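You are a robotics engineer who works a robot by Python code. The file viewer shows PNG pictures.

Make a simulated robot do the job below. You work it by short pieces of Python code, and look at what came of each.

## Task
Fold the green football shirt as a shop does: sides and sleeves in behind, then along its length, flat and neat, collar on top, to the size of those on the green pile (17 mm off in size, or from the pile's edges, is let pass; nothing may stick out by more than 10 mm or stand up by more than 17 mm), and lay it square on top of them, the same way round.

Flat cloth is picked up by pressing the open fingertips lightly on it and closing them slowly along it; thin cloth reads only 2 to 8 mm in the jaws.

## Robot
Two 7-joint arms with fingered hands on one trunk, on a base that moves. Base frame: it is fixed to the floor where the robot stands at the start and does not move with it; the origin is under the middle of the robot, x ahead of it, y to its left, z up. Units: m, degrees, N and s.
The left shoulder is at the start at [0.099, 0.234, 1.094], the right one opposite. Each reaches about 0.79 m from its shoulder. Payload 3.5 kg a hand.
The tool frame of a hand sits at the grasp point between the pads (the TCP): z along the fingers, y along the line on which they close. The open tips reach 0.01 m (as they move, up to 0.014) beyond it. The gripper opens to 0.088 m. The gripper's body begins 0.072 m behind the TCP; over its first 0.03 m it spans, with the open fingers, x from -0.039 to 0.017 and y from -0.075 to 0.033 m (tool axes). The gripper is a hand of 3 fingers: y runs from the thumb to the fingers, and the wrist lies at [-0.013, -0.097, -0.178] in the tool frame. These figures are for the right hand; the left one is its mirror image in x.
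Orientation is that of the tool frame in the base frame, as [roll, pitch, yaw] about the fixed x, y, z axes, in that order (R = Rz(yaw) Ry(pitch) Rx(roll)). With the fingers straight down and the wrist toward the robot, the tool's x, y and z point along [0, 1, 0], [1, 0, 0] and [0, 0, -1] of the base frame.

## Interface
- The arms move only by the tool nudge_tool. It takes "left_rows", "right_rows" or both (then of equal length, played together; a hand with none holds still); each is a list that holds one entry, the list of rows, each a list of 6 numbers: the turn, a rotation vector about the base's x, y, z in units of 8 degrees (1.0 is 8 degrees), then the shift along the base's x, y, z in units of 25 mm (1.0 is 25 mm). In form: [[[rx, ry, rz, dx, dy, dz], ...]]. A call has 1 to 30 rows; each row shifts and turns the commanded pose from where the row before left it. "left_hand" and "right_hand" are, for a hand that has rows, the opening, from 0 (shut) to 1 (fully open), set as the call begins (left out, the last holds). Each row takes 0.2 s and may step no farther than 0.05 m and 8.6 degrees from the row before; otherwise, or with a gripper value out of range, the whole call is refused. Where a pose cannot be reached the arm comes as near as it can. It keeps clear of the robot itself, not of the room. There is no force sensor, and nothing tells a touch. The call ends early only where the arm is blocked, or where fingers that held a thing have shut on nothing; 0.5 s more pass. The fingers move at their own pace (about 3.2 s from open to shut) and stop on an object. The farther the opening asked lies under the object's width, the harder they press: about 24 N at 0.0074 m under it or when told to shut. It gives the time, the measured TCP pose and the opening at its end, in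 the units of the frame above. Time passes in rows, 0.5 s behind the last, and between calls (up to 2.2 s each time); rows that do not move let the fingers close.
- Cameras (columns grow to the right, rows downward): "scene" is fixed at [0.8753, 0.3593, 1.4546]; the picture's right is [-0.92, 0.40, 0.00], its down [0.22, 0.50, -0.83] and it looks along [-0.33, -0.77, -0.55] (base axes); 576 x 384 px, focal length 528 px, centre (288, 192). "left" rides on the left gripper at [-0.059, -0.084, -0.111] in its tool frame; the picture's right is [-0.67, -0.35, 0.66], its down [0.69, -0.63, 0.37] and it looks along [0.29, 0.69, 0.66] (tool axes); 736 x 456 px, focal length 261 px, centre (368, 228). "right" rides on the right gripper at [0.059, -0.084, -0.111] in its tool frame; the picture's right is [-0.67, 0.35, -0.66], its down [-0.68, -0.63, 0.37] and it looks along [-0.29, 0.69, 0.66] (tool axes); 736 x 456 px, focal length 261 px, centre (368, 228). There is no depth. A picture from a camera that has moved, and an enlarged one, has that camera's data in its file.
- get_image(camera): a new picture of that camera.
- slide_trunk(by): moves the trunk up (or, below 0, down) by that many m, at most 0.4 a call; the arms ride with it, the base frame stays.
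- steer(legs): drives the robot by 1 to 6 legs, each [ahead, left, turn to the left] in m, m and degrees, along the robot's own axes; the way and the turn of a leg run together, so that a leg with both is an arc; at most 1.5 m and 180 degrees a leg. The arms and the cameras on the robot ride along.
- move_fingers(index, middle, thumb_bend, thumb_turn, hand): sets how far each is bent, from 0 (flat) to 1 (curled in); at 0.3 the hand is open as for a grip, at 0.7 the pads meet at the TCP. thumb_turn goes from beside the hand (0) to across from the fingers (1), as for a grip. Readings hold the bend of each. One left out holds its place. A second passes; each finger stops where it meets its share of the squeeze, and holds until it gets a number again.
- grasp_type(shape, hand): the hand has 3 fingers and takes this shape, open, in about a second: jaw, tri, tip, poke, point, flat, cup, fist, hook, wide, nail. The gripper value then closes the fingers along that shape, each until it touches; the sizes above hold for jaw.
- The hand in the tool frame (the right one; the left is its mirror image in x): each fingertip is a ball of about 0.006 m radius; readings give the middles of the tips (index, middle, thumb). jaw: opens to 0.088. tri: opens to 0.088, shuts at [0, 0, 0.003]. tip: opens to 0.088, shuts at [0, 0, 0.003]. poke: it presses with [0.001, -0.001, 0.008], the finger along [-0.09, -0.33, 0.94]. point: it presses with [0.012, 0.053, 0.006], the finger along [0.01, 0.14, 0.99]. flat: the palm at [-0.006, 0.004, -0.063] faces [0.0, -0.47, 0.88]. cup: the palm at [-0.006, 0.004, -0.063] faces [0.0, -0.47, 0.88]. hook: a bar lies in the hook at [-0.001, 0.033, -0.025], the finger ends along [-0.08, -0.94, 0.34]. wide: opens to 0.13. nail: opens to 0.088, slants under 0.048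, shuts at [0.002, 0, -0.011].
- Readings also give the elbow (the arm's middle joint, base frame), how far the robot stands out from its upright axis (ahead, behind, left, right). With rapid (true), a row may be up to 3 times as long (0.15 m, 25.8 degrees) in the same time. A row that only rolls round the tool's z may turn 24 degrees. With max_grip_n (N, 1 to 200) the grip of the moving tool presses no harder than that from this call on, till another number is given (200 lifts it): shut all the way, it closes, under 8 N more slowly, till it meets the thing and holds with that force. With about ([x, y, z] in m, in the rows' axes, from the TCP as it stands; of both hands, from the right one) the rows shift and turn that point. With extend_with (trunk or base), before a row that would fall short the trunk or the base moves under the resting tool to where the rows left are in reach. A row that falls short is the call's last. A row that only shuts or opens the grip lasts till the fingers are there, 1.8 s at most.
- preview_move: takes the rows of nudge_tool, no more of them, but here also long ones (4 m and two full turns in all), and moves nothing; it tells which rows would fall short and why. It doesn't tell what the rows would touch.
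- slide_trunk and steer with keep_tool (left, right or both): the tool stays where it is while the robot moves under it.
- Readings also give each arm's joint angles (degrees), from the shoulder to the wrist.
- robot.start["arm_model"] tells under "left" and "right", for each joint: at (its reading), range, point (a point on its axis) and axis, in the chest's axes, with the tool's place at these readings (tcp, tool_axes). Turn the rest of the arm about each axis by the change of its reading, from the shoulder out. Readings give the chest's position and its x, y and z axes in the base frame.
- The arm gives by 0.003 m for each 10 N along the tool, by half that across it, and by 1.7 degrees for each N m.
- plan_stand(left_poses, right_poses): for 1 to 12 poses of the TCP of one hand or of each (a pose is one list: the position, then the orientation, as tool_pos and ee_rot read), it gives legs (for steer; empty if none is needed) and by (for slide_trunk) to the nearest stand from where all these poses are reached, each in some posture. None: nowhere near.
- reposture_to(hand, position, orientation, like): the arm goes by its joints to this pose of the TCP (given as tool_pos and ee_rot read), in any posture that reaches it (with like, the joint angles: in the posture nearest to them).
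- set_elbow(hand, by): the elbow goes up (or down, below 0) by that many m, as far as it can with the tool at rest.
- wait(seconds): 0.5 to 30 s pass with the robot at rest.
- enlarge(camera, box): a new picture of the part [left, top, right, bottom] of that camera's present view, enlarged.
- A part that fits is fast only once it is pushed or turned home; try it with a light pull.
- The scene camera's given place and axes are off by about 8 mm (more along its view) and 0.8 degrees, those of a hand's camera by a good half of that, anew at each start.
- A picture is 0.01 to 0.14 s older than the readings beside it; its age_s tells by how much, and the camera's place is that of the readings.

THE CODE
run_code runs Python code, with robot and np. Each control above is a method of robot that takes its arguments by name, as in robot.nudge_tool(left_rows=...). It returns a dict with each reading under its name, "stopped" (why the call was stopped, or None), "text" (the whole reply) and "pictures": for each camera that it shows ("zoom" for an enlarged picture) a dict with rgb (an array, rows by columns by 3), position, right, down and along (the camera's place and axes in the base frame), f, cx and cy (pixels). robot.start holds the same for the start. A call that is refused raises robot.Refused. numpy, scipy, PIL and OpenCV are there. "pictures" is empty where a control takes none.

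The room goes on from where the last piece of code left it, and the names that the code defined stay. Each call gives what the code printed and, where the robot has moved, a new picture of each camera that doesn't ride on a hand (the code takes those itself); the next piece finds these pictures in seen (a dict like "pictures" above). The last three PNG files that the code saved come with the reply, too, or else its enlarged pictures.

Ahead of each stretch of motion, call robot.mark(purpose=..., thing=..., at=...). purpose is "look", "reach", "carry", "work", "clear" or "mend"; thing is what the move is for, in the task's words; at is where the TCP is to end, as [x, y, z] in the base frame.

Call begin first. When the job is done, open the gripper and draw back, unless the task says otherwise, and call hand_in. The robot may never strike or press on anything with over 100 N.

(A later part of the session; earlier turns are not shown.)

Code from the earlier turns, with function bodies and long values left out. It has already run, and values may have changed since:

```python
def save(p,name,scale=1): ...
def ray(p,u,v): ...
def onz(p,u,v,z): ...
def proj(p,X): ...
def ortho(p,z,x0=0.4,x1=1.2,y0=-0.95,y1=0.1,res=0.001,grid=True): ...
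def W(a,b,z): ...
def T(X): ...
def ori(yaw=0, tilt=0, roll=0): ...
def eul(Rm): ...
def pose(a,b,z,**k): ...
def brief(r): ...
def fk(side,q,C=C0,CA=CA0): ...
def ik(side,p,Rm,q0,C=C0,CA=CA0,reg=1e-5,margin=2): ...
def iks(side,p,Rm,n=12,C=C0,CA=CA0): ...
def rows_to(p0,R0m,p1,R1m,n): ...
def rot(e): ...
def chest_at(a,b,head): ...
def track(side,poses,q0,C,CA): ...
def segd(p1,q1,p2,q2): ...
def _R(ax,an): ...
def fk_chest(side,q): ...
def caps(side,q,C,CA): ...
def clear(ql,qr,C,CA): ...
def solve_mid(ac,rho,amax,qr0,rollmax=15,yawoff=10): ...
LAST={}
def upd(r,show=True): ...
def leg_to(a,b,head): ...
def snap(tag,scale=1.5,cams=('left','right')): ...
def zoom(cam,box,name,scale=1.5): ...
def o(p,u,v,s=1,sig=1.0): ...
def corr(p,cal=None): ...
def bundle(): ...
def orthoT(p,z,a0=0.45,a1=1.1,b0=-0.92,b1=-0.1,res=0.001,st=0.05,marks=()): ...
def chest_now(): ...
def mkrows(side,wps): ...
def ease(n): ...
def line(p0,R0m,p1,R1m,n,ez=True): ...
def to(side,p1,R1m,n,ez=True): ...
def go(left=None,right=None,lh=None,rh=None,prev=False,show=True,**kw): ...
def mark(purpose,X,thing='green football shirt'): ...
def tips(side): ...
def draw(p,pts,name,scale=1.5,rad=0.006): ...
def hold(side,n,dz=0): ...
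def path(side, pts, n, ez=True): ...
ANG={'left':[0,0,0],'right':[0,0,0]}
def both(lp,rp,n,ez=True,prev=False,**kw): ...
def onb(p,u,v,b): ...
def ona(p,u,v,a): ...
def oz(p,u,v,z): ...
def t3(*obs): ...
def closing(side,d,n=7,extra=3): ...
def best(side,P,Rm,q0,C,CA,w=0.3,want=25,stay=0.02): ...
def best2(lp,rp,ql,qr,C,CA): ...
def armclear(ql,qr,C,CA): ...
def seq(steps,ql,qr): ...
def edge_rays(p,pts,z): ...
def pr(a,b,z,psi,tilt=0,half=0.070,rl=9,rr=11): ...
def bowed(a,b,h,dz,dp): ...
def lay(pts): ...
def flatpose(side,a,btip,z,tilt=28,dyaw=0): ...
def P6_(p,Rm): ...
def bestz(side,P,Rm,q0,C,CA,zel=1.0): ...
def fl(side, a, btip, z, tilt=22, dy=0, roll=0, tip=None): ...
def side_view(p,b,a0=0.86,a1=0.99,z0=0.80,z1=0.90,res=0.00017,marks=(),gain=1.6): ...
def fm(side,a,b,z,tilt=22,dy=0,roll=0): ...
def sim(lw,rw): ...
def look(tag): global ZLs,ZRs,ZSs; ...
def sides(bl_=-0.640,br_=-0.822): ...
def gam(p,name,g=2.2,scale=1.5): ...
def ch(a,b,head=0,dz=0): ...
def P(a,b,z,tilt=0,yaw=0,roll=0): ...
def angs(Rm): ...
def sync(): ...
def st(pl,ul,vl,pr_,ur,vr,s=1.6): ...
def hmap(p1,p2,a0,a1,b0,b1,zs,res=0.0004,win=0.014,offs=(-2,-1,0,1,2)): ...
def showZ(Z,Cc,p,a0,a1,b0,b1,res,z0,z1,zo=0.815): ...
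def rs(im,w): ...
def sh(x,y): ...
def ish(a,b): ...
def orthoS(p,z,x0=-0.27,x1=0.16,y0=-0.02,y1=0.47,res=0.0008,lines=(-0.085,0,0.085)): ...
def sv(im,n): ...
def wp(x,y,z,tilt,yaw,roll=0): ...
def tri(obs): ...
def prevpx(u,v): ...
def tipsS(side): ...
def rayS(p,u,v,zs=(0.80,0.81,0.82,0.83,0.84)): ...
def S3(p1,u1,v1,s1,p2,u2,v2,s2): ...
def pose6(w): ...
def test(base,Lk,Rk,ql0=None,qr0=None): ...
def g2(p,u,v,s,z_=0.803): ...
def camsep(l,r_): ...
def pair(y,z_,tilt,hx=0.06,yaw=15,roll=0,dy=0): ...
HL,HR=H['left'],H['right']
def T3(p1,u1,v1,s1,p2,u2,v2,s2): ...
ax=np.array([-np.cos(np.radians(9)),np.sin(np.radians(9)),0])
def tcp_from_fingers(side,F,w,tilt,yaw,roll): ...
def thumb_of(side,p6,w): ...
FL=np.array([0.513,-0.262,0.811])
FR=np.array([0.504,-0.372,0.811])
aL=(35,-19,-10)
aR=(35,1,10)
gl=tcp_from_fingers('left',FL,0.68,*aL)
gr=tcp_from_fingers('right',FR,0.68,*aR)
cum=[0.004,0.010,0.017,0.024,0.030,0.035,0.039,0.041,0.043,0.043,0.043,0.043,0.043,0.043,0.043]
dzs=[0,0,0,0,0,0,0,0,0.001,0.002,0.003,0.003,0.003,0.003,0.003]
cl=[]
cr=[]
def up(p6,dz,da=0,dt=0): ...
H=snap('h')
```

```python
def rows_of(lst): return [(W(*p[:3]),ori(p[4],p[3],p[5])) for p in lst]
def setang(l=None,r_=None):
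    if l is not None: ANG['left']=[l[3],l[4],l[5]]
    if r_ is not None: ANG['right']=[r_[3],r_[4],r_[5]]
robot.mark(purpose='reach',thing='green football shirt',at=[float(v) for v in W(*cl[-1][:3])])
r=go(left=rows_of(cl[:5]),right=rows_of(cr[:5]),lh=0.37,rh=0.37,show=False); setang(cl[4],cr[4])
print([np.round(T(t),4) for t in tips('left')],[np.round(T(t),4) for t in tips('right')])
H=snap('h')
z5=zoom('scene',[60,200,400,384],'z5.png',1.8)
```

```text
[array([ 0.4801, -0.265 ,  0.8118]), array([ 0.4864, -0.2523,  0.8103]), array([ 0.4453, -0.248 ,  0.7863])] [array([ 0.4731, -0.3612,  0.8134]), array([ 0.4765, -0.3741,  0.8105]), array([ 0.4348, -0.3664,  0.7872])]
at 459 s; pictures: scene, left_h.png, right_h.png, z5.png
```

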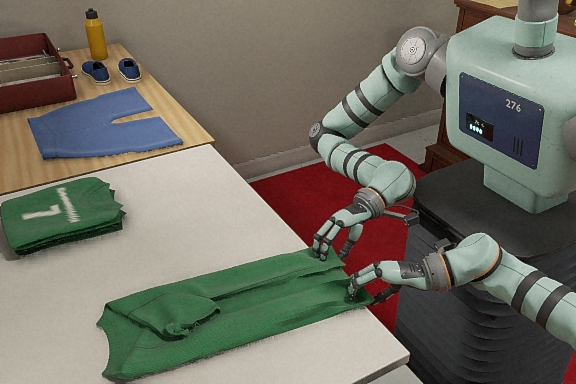

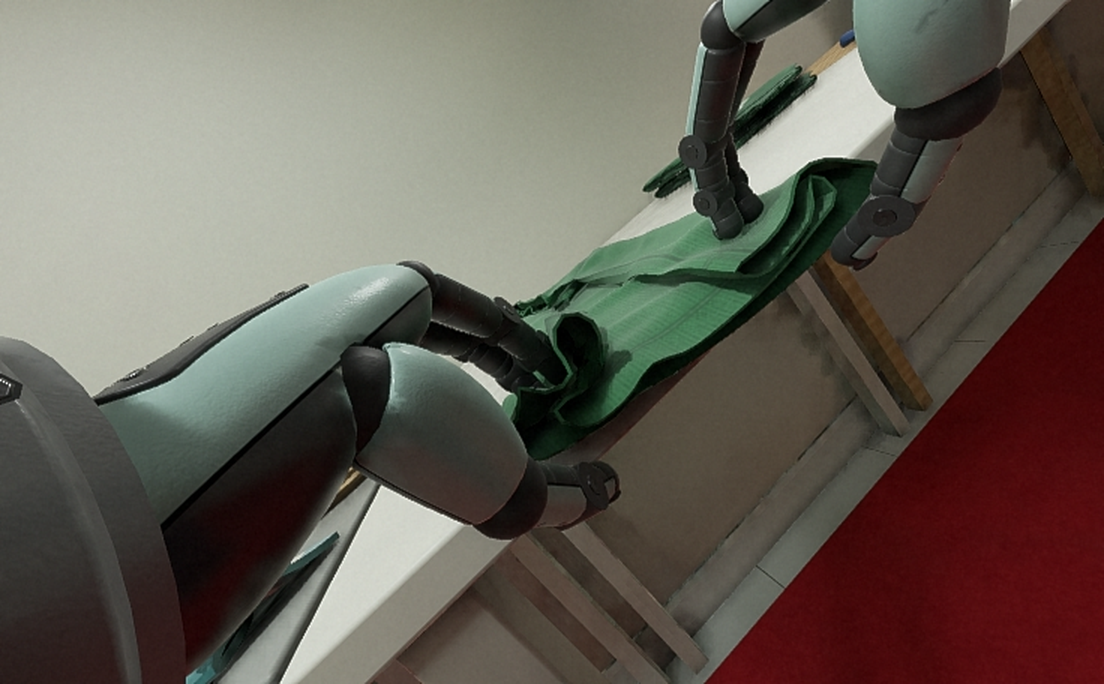

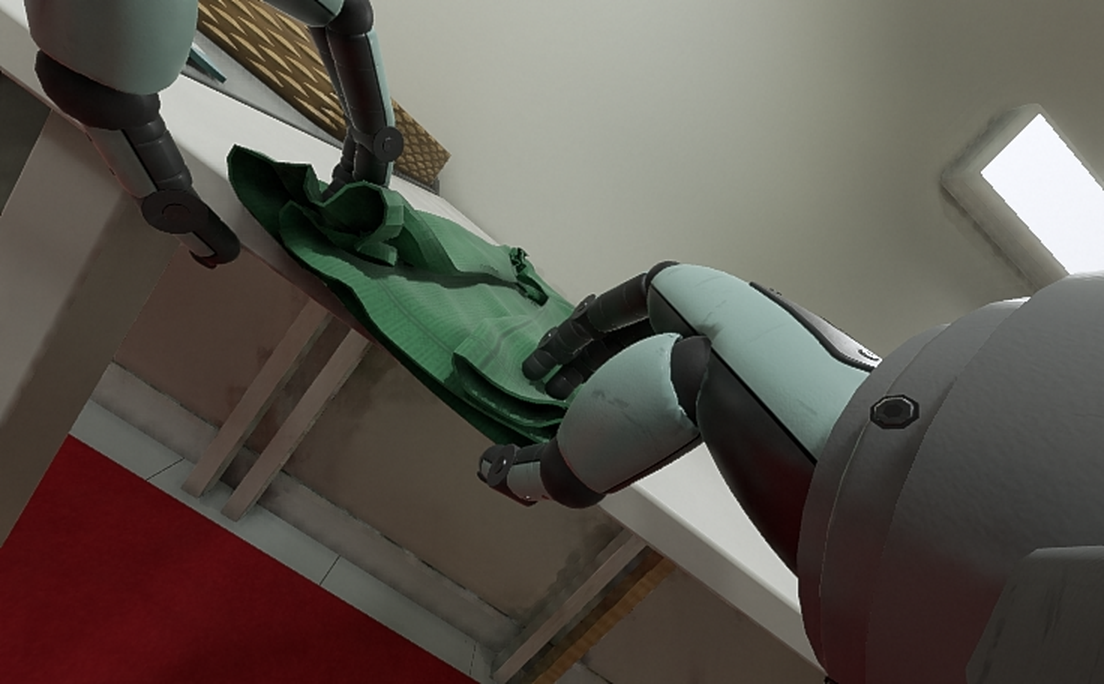

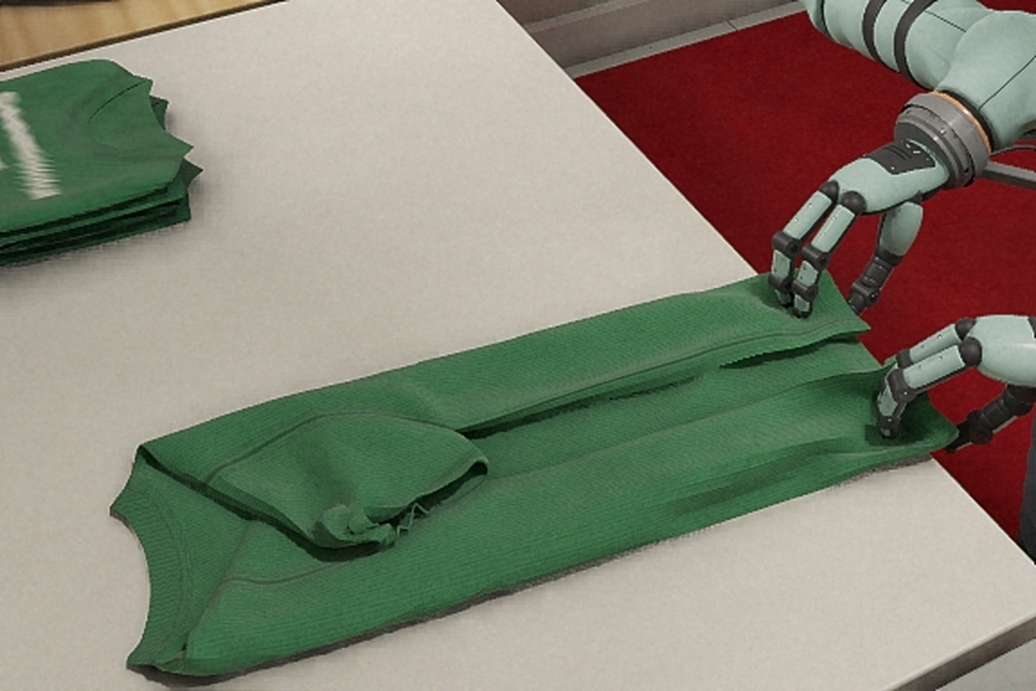

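```python
r=go(left=rows_of(cl[5:]),right=rows_of(cr[5:]),lh=0,rh=0,show=False); setang(cl[-1],cr[-1])
print(LAST['left_gripper_width'],LAST['right_gripper_width'],[np.round(T(t),4) for t in tips('left')],[np.round(T(t),4) for t in tips('right')])
l0=ish(*cl[-1][:2]); r0=ish(*cr[-1][:2]); print(l0,r0)
xl,xr=l0[0],r0[0]; dyl=(l0[1]-r0[1])/2
def pr2(y,z_,tilt,yaw,roll,sp=0.0): return wp(xl+sp,y+dyl,z_,tilt,-9-yaw,-roll),wp(xr-sp,y-dyl,z_,tilt,-9+yaw,roll)
ym=(l0[1]+r0[1])/2; print(ym)
ks=[pr2(ym-0.004,0.835,32,10,10),pr2(ym-0.04,0.88,27,10,11),pr2(ym-0.10,0.935,19,10,13),pr2(ym-0.165,0.985,10,10,14)]
lp=[k[0] for k in ks]; rp=[k[1] for k in ks]
r=both(lp,rp,18,prev=True)
if 'every row' in r['text']:
    robot.mark(purpose='work',thing='green football shirt',at=[float(v) for v in W(*lp[-1][:3])])
    r=both(lp,rp,18)
H=snap('h')
z5=zoom('scene',[60,150,400,384],'z5.png',1.8)
```

```text
0.0 0.0 [array([ 0.4638, -0.2615,  0.8136]), array([ 0.4713, -0.2478,  0.8099]), array([ 0.456 , -0.2527,  0.8046])] [array([ 0.4549, -0.3585,  0.8129]), array([ 0.4589, -0.3737,  0.8106]), array([ 0.4474, -0.3642,  0.806 ])]
[0.0364 0.4579] [-0.0732  0.4496]
0.45375
every row is in reach
left fingertips at the last pose, as now bent (base frame): [[0.654, -0.214, 0.984], [0.659, -0.2, 0.979], [0.644, -0.206, 0.98]]
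right fingertips at the last pose, as now bent (base frame): [[0.656, -0.312, 0.984], [0.661, -0.326, 0.98], [0.647, -0.318, 0.981]]
t 465.4 stopped None base [0.0494, -0.3098, 6.3]
  left tcp(abz) [ 0.626  -0.2809  0.9858] [169.8, 13.7, 75.0] w 0.0 q [88.6, 50.8, -57.4, 99.0, 80.8, -70.8, 75.6]
     tips [[-0.0056, 0.0025, 0.0031], [0.0095, 0.0021, 0.004], [0.0003, -0.0111, 0.0036]] bend [0.7, 0.71, 0.7, 1.0]
  right tcp(abz) [ 0.6172 -0.3896  0.9854] [169.8, -13.9, 99.9] w 0.0 q [69.0, 35.0, -27.2, 106.6, 71.0, -110.6, 92.3]
     tips [[0.0052, 0.0003, 0.0028], [-0.0094, 0.0009, 0.004], [-0.0005, -0.0099, 0.0031]] bend [0.71, 0.71, 0.69, 1.0]
   left measured - commanded (mm) [-0.4 -0.6  0.8] deg [ 0.1  0.1 -0. ]
   right measured - commanded (mm) [-0.3  0.2  0.4] deg [ 0.1  0.1 -0.1]
at 466 s; pictures: scene, left_h.png, right_h.png, z5.png
```

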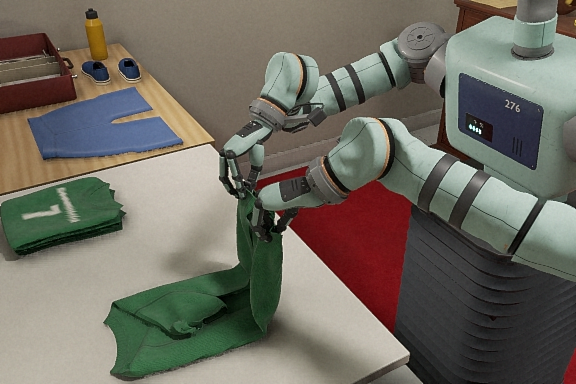

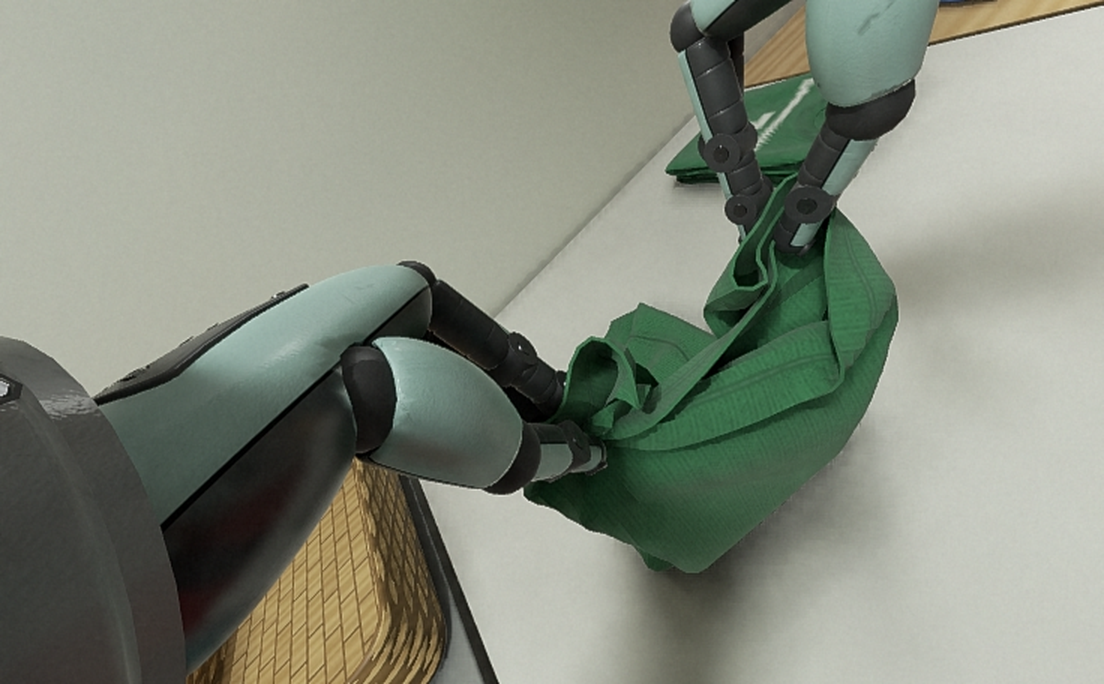

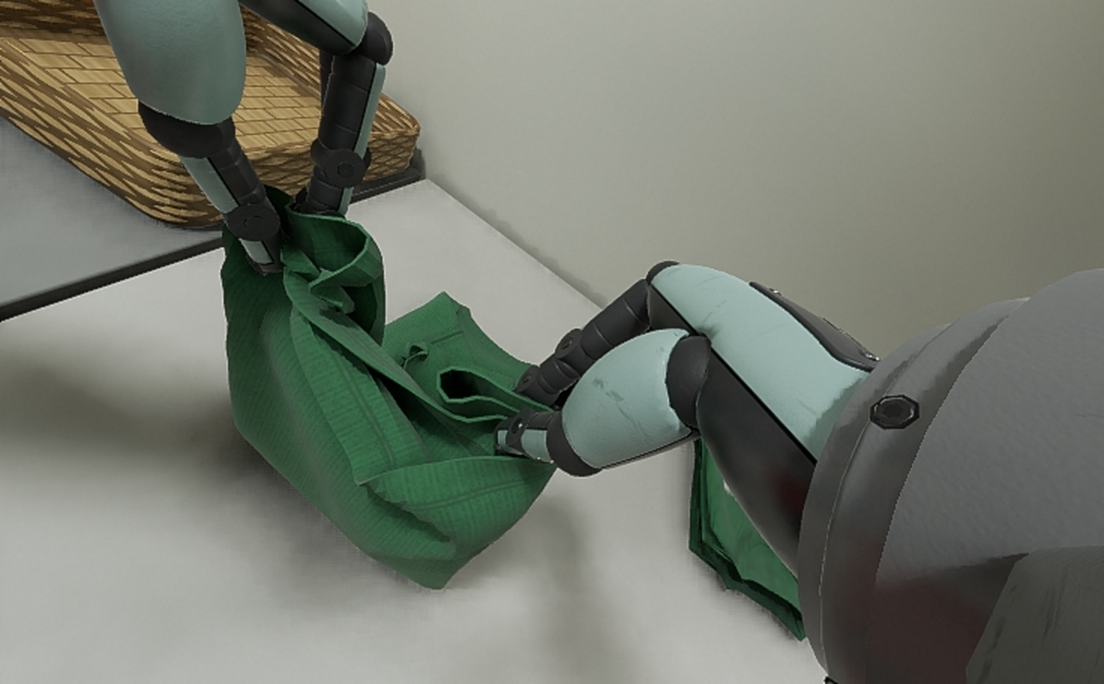

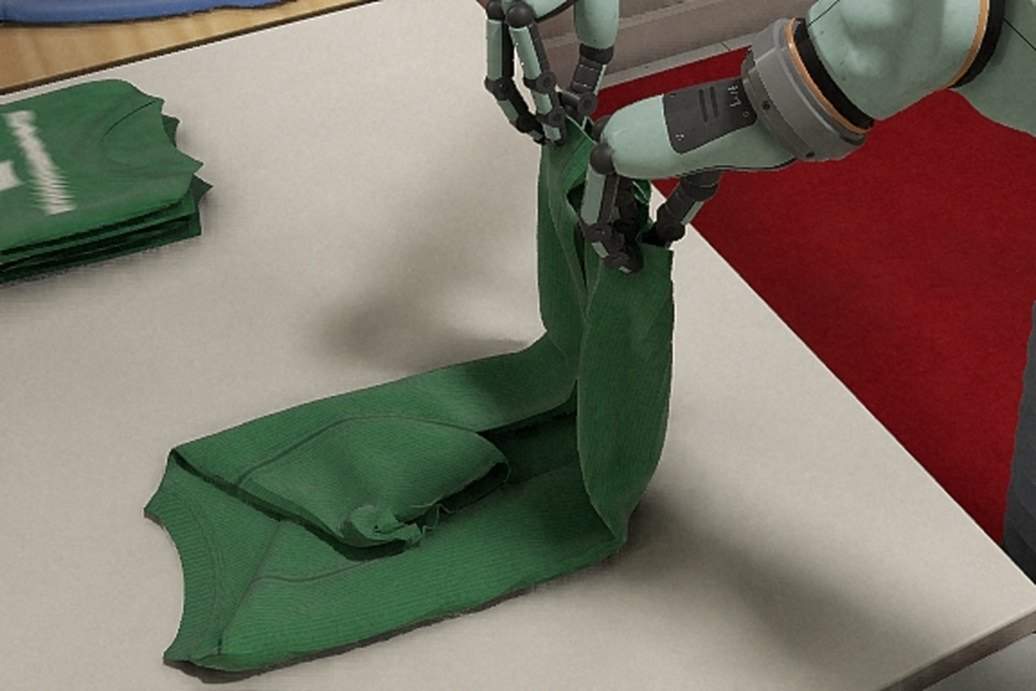

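```python
Rc=g2(z5,145,513,1.8); Lc=g2(z5,163,657,1.8); Rs=g2(z5,174,449,1.8,0.808); Ls=g2(z5,215,670,1.8); Lm=g2(z5,480,610,1.8); Lf=g2(z5,625,545,1.8,0.806); Rm_=g2(z5,420,371,1.8,0.81)
for n,p_ in dict(Rc=Rc,Lc=Lc,Rs=Rs,Ls=Ls,Lm=Lm,Lf=Lf,Rm=Rm_).items(): print(n,p_,np.round(ish(*p_),4))
print(T3(H['left'],640,304,1.5,z5,174,449,1.8))
print(T3(H['right'],444,292,1.5,z5,192,662,1.8), T3(H['right'],470,305,1.5,z5,163,657,1.8))
sv(orthoS(z5,0.808,x0=-0.16,x1=0.12,res=0.0006,lines=(-0.104,0,0.069)),'o1.png')
```

```text
Rc [ 0.8629 -0.4081] [-0.0529  0.0393]
Lc [ 0.8783 -0.3082] [0.0482 0.0397]
Rs [ 0.8372 -0.4435] [-0.0919  0.0592]
Ls [ 0.8581 -0.2878] [0.0652 0.0628]
Lm [ 0.7304 -0.2571] [0.0756 0.1938]
Lf [ 0.647 -0.256] [0.0635 0.2763]
Rm [ 0.6922 -0.4336] [-0.1048  0.2039]
([0.8374, -0.4401, 0.8105], [-0.0885, 0.0595], [[-0.0, -0.3], [0.2, 0.3]])
([0.8648, -0.283, 0.8145], [0.071, 0.057], [[2.9, -0.6], [4.6, 3.2]]) ([0.879, -0.3086, 0.8041], [0.0479, 0.039], [[-0.7, 0.1], [-1.1, -0.8]])
at 466 s; pictures: o1.png
```

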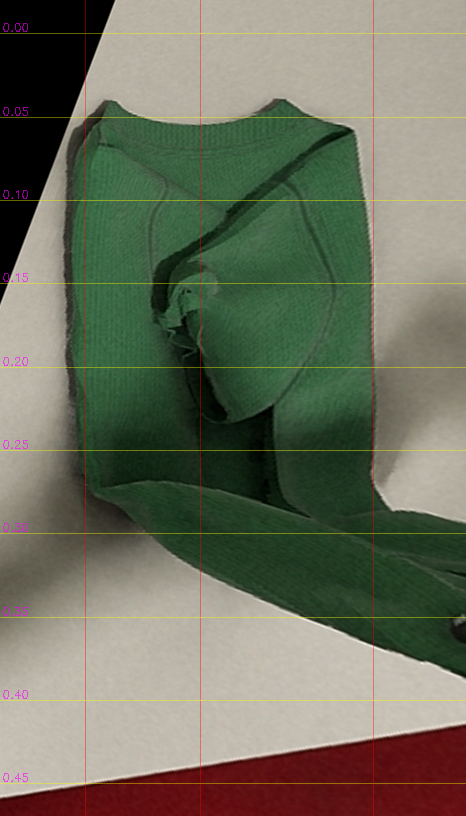

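```python
def pr3(xc,y,z_,tilt,yaw,roll,hx=0.0548,dy=0.0,ang=-8): return wp(xc+hx,y+dy,z_,tilt,ang-yaw,-roll),wp(xc-hx,y-dy,z_,tilt,ang+yaw,roll)
ks=[pr3(-0.015,0.255,0.990,7,10,14,dy=0.002),pr3(-0.0125,0.21,0.957,4,9,15,dy=0.0),pr3(-0.011,0.175,0.925,2,9,15,dy=-0.001)]
lp=[k[0] for k in ks]; rp=[k[1] for k in ks]
ks2=ks[-1:]+[pr3(-0.009,0.125,0.878,-12,8,17),pr3(-0.0075,0.0845,0.833,-25,8,18),pr3(-0.012,0.06,0.818,-25,8,16,hx=0.066)]
test((0.215,-0.355,0),[k[0] for k in ks2],[k[1] for k in ks2],LAST['left_joint angles'],LAST['right_joint angles'])
r=both(lp,rp,10,prev=True)
if 'every row' in r['text']:
    robot.mark(purpose='work',thing='green football shirt',at=[float(v) for v in W(*ks2[2][0][:3])])
    r=both(lp,rp,10)
```

```text
0        L 0.000 [82, 58, -60, 115, 81, -74, 88] R 0.000 [63, 35, -35, 120, 78, -121, 112] clear 0.060 elb [0.56 0.06 1.07] [ 0.55 -0.7   0.94]
1        L 0.000 [83, 47, -62, 91, 96, -77, 73] R 0.000 [64, 31, -32, 99, 82, -113, 99] clear 0.060 elb [0.58 0.01 1.05] [ 0.56 -0.68  0.94]
2        L 0.000 [85, 32, -61, 59, 108, -86, 59] R 0.000 [68, 25, -30, 73, 86, -109, 85] clear 0.060 elb [ 0.6  -0.06  1.03] [ 0.57 -0.64  0.95]
3        L 0.000 [87, 26, -60, 44, 107, -85, 50] R 0.000 [70, 24, -30, 65, 83, -106, 77] clear 0.082 elb [ 0.61 -0.1   1.03] [ 0.58 -0.63  0.95]
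every row is in reach
left fingertips at the last pose, as now bent (base frame): [[0.774, -0.212, 0.924], [0.777, -0.197, 0.919], [0.762, -0.204, 0.921]]
right fingertips at the last pose, as now bent (base frame): [[0.765, -0.31, 0.924], [0.768, -0.323, 0.919], [0.755, -0.316, 0.923]]
t 469.1 stopped None base [0.0494, -0.3098, 6.3]
  left tcp(abz) [ 0.7443 -0.2917  0.9253] [177.7, 15.0, 78.7] w 0.0 q [92.8, 28.3, -56.2, 48.5, 90.8, -64.5, 42.7]
     tips [[-0.0056, 0.0025, 0.0031], [0.0095, 0.0021, 0.004], [0.0003, -0.0111, 0.0036]] bend [0.7, 0.71, 0.7, 1.0]
  right tcp(abz) [ 0.725  -0.3993  0.9257] [177.7, -14.8, 98.2] w 0.0 q [76.1, 27.5, -27.7, 69.1, 65.5, -88.7, 65.8]
     tips [[0.0052, 0.0003, 0.0028], [-0.0094, 0.0009, 0.004], [-0.0005, -0.0099, 0.0031]] bend [0.71, 0.71, 0.69, 1.0]
   left measured - commanded (mm) [-0.7 -0.2  0.3] deg [-0.1 -0.2 -0.2]
   right measured - commanded (mm) [-0.9  0.1  0.7] deg [-0.2 -0.2  0.1]
at 469 s; pictures: scene
```

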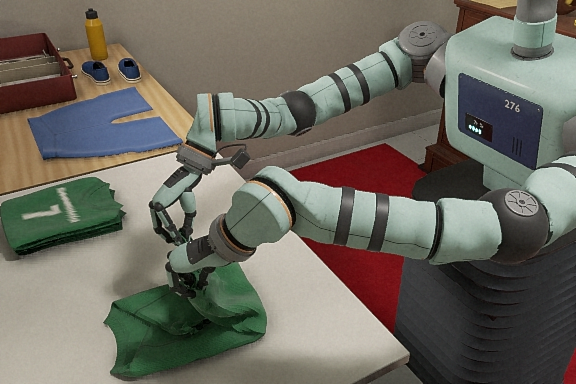

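```python
leg=leg_to(0.215,-0.355,0); print(leg)
r=robot.steer(legs=[leg],keep_tool='both'); upd(r); sync()
print(r['stopped'],T([*r['robot x, y, heading'][:2],0]),r['robot x, y, heading'][2])
H=snap('h')
z5=zoom('scene',[60,200,340,384],'z5.png',1.8)
```

```text
[0.20106030617467413, -0.041248368040219606, 0.20000000000000018]
t 475.3 stopped None base [0.2543, -0.3288, 6.3]
  left tcp(abz) [ 0.7446 -0.293   0.9262] [178.1, 14.8, 78.9] w 0.0 q [82.4, 59.3, -60.6, 116.8, 81.0, -74.5, 89.0]
     tips [[-0.0056, 0.0025, 0.0031], [0.0095, 0.0021, 0.004], [0.0006, -0.0111, 0.0043]] bend [0.7, 0.71, 0.7, 1.0]
  right tcp(abz) [ 0.725  -0.4018  0.9257] [177.7, -14.7, 98.2] w 0.0 q [62.5, 33.9, -34.1, 121.6, 78.1, -123.3, 112.9]
     tips [[0.0052, 0.0003, 0.0028], [-0.0094, 0.0009, 0.004], [-0.0005, -0.0099, 0.0031]] bend [0.71, 0.71, 0.69, 1.0]
{'left': array([  1.8, -17.1, -14.8]), 'right': array([ 2.2,  1.1, 14.7])} {'left': array([ 0.7446, -0.293 ,  0.9262]), 'right': array([ 0.725 , -0.4018,  0.9257])}
None [ 0.2154 -0.3555  0.    ] 6.3
at 476 s; pictures: scene, left_h.png, right_h.png, z5.png
```

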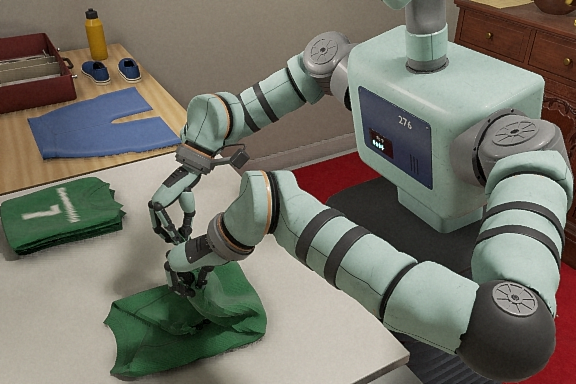

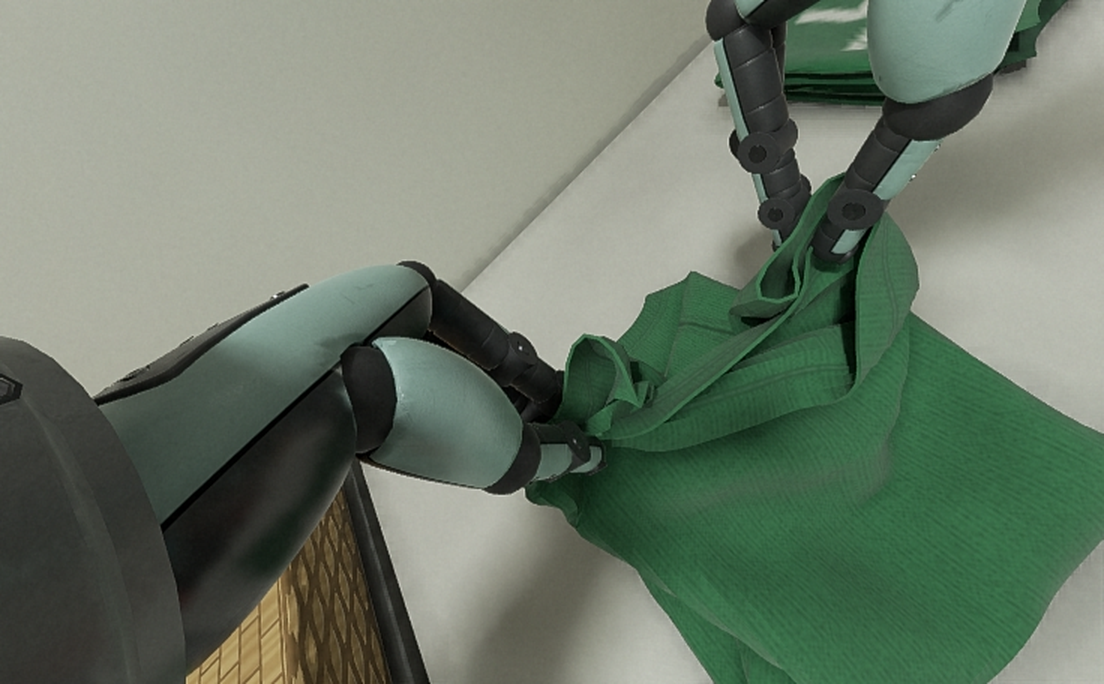

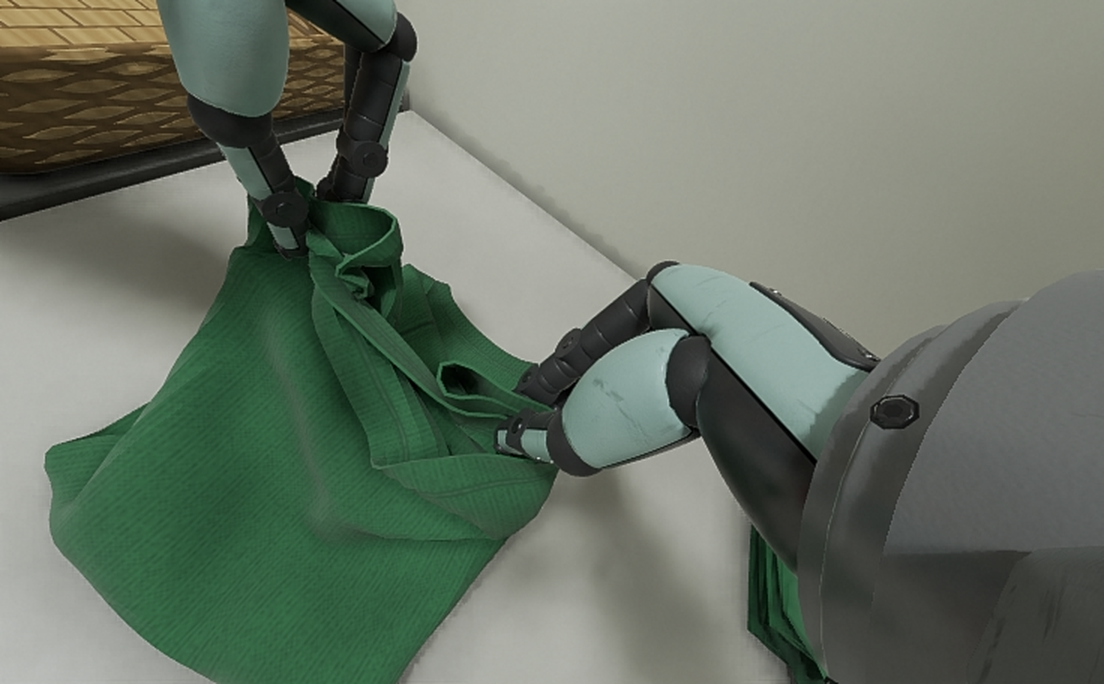

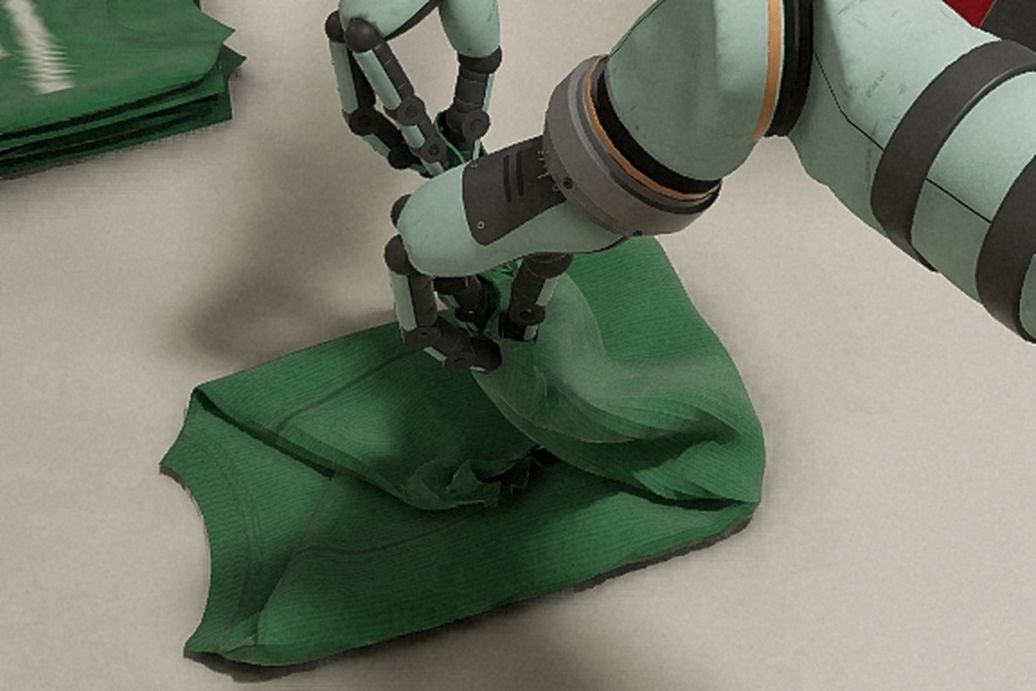

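```python
ks=[pr3(-0.009,0.135,0.886,-9,8,16,dy=-0.001),pr3(-0.008,0.105,0.856,-18,8,17,dy=-0.0015),pr3(-0.0075,0.087,0.836,-25,8,18,dy=-0.0015)]
lp=[k[0] for k in ks]; rp=[k[1] for k in ks]
r=both(lp,rp,11,prev=True)
if 'every row' in r['text']:
    robot.mark(purpose='work',thing='green football shirt',at=[float(v) for v in W(*lp[-1][:3])])
    r=both(lp,rp,11)
H=snap('h')
z5=zoom('scene',[60,200,340,384],'z5.png',1.8)
```

```text
every row is in reach
left fingertips at the last pose, as now bent (base frame): [[0.863, -0.213, 0.834], [0.863, -0.198, 0.829], [0.851, -0.205, 0.837]]
right fingertips at the last pose, as now bent (base frame): [[0.853, -0.31, 0.835], [0.853, -0.324, 0.829], [0.844, -0.316, 0.838]]
t 478.2 stopped None base [0.2542, -0.3288, 6.3]
  left tcp(abz) [ 0.8336 -0.3026  0.8356] [-154.0, 16.0, 88.2] w 0.0 q [86.6, 35.3, -64.9, 62.8, 109.9, -83.3, 60.4]
     tips [[-0.0053, 0.0012, 0.0034], [0.0095, 0.0021, 0.004], [0.0006, -0.0111, 0.0043]] bend [0.71, 0.71, 0.7, 1.0]
  right tcp(abz) [ 0.8129 -0.41    0.836 ] [-153.8, -16.5, 88.6] w 0.0 q [68.0, 25.4, -31.0, 76.4, 87.2, -110.5, 87.9]
     tips [[0.0046, -0.001, 0.0028], [-0.0101, 0.0014, 0.0021], [0.0007, -0.0108, 0.0026]] bend [0.71, 0.71, 0.69, 1.0]
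   left measured - commanded (mm) [ 0.6 -0.7 -0.4] deg [ 0.3 -0.1 -0.1]
   right measured - commanded (mm) [ 0.1 -0.3  0. ] deg [ 0.2  0.1 -0.1]
at 478 s; pictures: scene, left_h.png, right_h.png, z5.png
```

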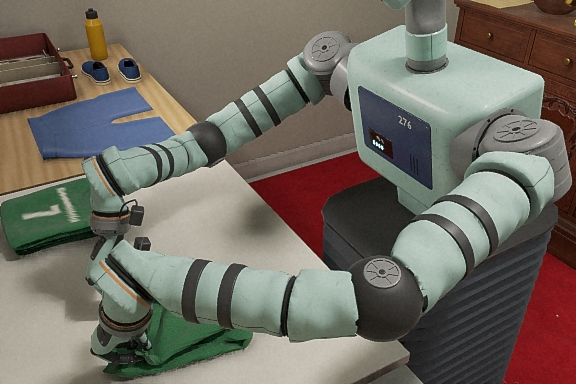

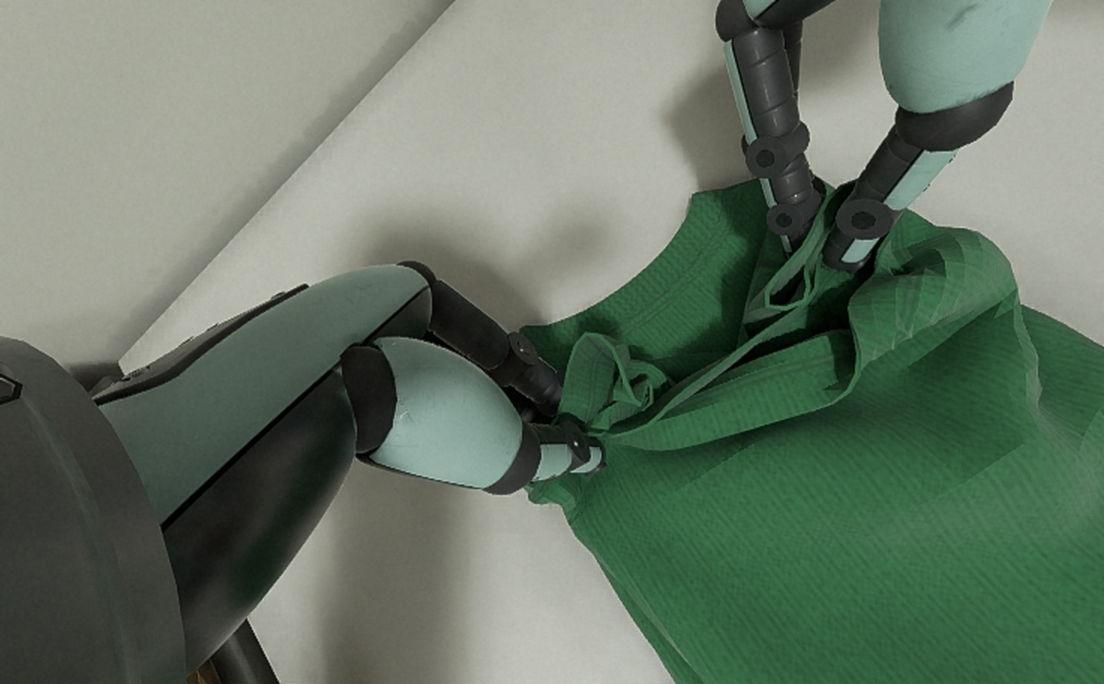

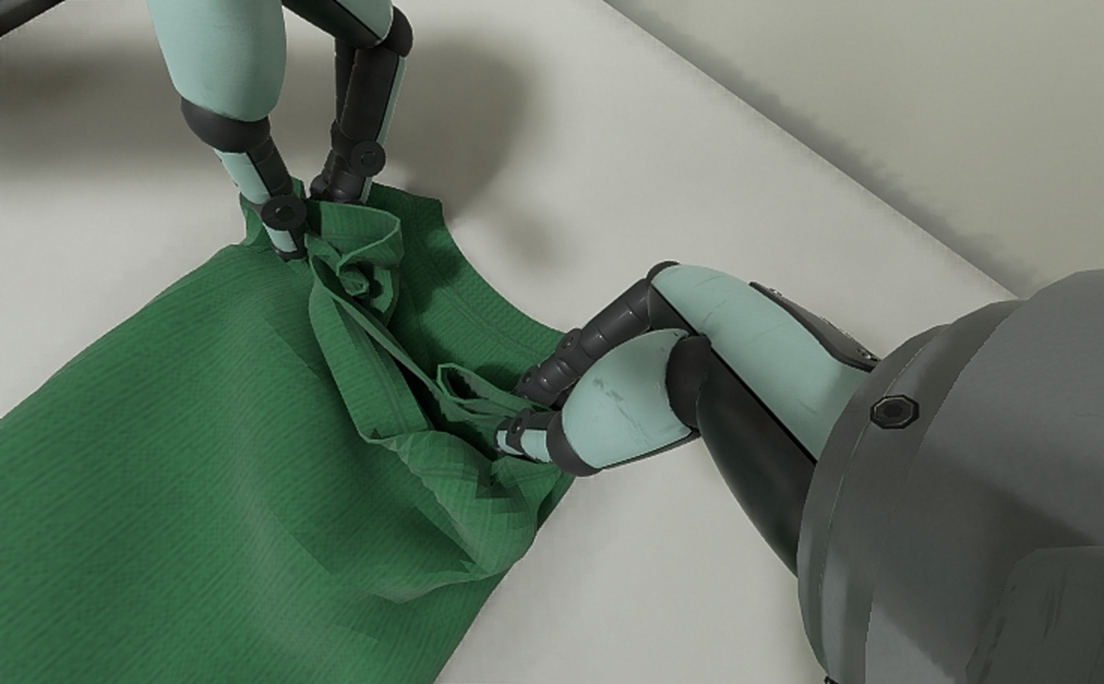

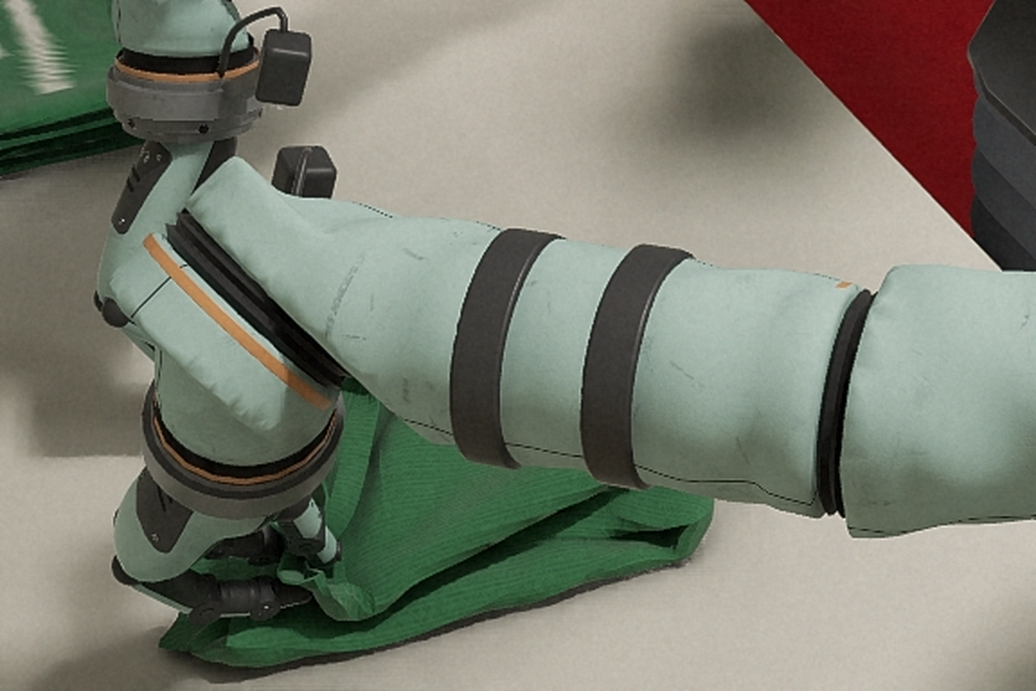

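```python
HL,HR=H['left'],H['right']
print('Rcollar',ish(*g2(HL,693,194,1.5)),'Lcollar',ish(*g2(HR,440,201,1.5)),ish(*g2(z5,160,645,1.8)), ish(*g2(HL,520,327,1.5)))
print('U left',ish(*g2(z5,712,515,1.8,0.812)),ish(*g2(z5,690,562,1.8,0.803)))
print('kink',T3(HL,848,396,1.5,HR,365,440,1.5))
print('lump',T3(HL,1018,300,1.5,HR,490,575,1.5),T3(HL,1040,400,1.5,HR,395,600,1.5),T3(HL,852,305,1.5,HR,440,432,1.5))
zl=zoom('left',[380,100,736,340],'zl.png',1.6)
zr=zoom('right',[150,120,420,430],'zr.png',1.6)
```

```text
Rcollar [-0.0612  0.0345] Lcollar [0.0407 0.0312] [0.0432 0.031 ] [0.0416 0.0303]
U left [0.0647 0.2534] [0.0778 0.2394]
kink ([0.7753, -0.365, 0.8439], [-0.0241, 0.1326], [[0.4, 0.4], [0.4, -0.3]])
lump ([0.7555, -0.4266, 0.8288], [-0.088, 0.1425], [[-2.2, -1.6], [-1.5, 1.7]]) ([0.7357, -0.4019, 0.8297], [-0.0667, 0.166], [[-1.1, -0.8], [-0.7, 0.7]]) ([0.7903, -0.3846, 0.8512], [-0.0411, 0.1147], [[1.8, 1.6], [1.5, -1.5]])
at 478 s; pictures: zl.png, zr.png
```

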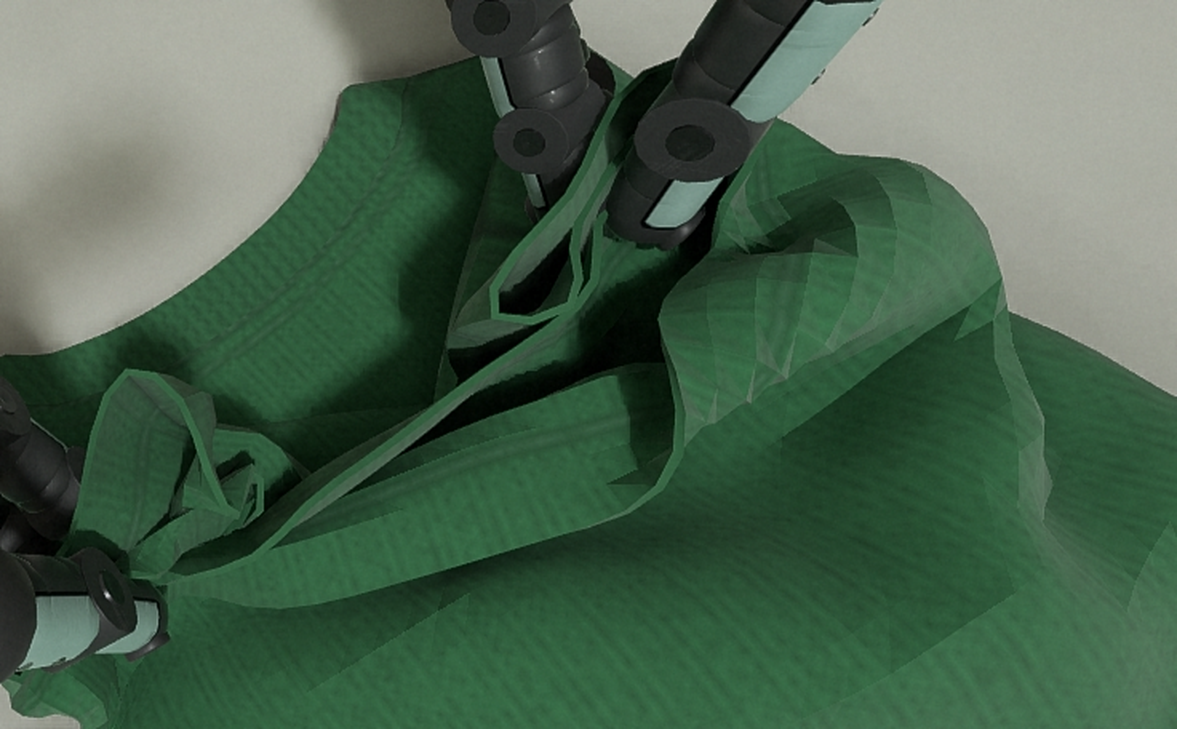

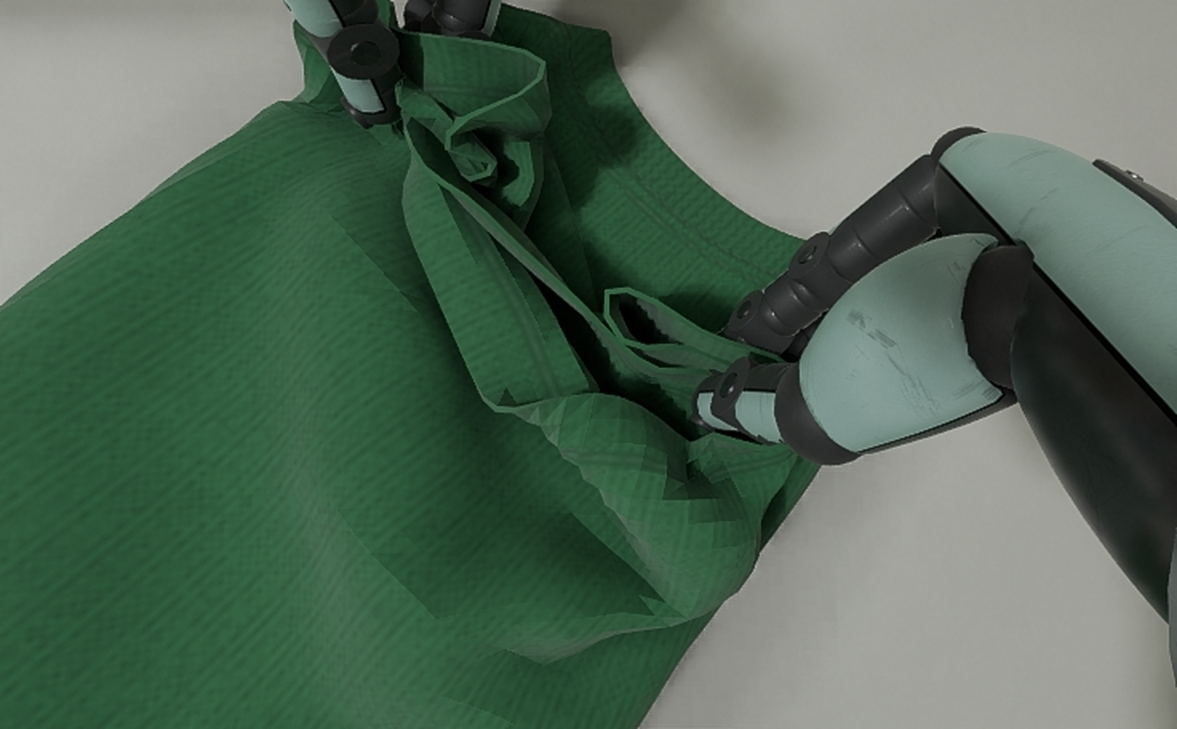

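```python
def wr(x,y,z_,tilt,yaw=0,roll=18): return wp(x,y,z_,tilt,yaw,roll)
rp=[wr(-0.0623,0.082,0.839,-25),wr(-0.0623,0.072,0.846,-25),wr(-0.0623,0.070,0.862,-20),wr(-0.060,0.095,0.880,-10,3)]
r=both(None,rp,12,prev=True)
if 'every row' in r['text']:
    robot.mark(purpose='mend',thing='green football shirt',at=[float(v) for v in W(*rp[-1][:3])])
    r=both(None,rp,12,rh=0.36,show=False)
zl=zoom('left',[380,100,736,340],'zl.png',1.6)
zr=zoom('right',[170,190,470,450],'zr.png',1.6)
```

```text
every row is in reach
right fingertips at the last pose, as now bent (base frame): [[0.846, -0.308, 0.879], [0.849, -0.322, 0.874], [0.837, -0.314, 0.879]]
at 481 s; pictures: scene, zl.png, zr.png
```

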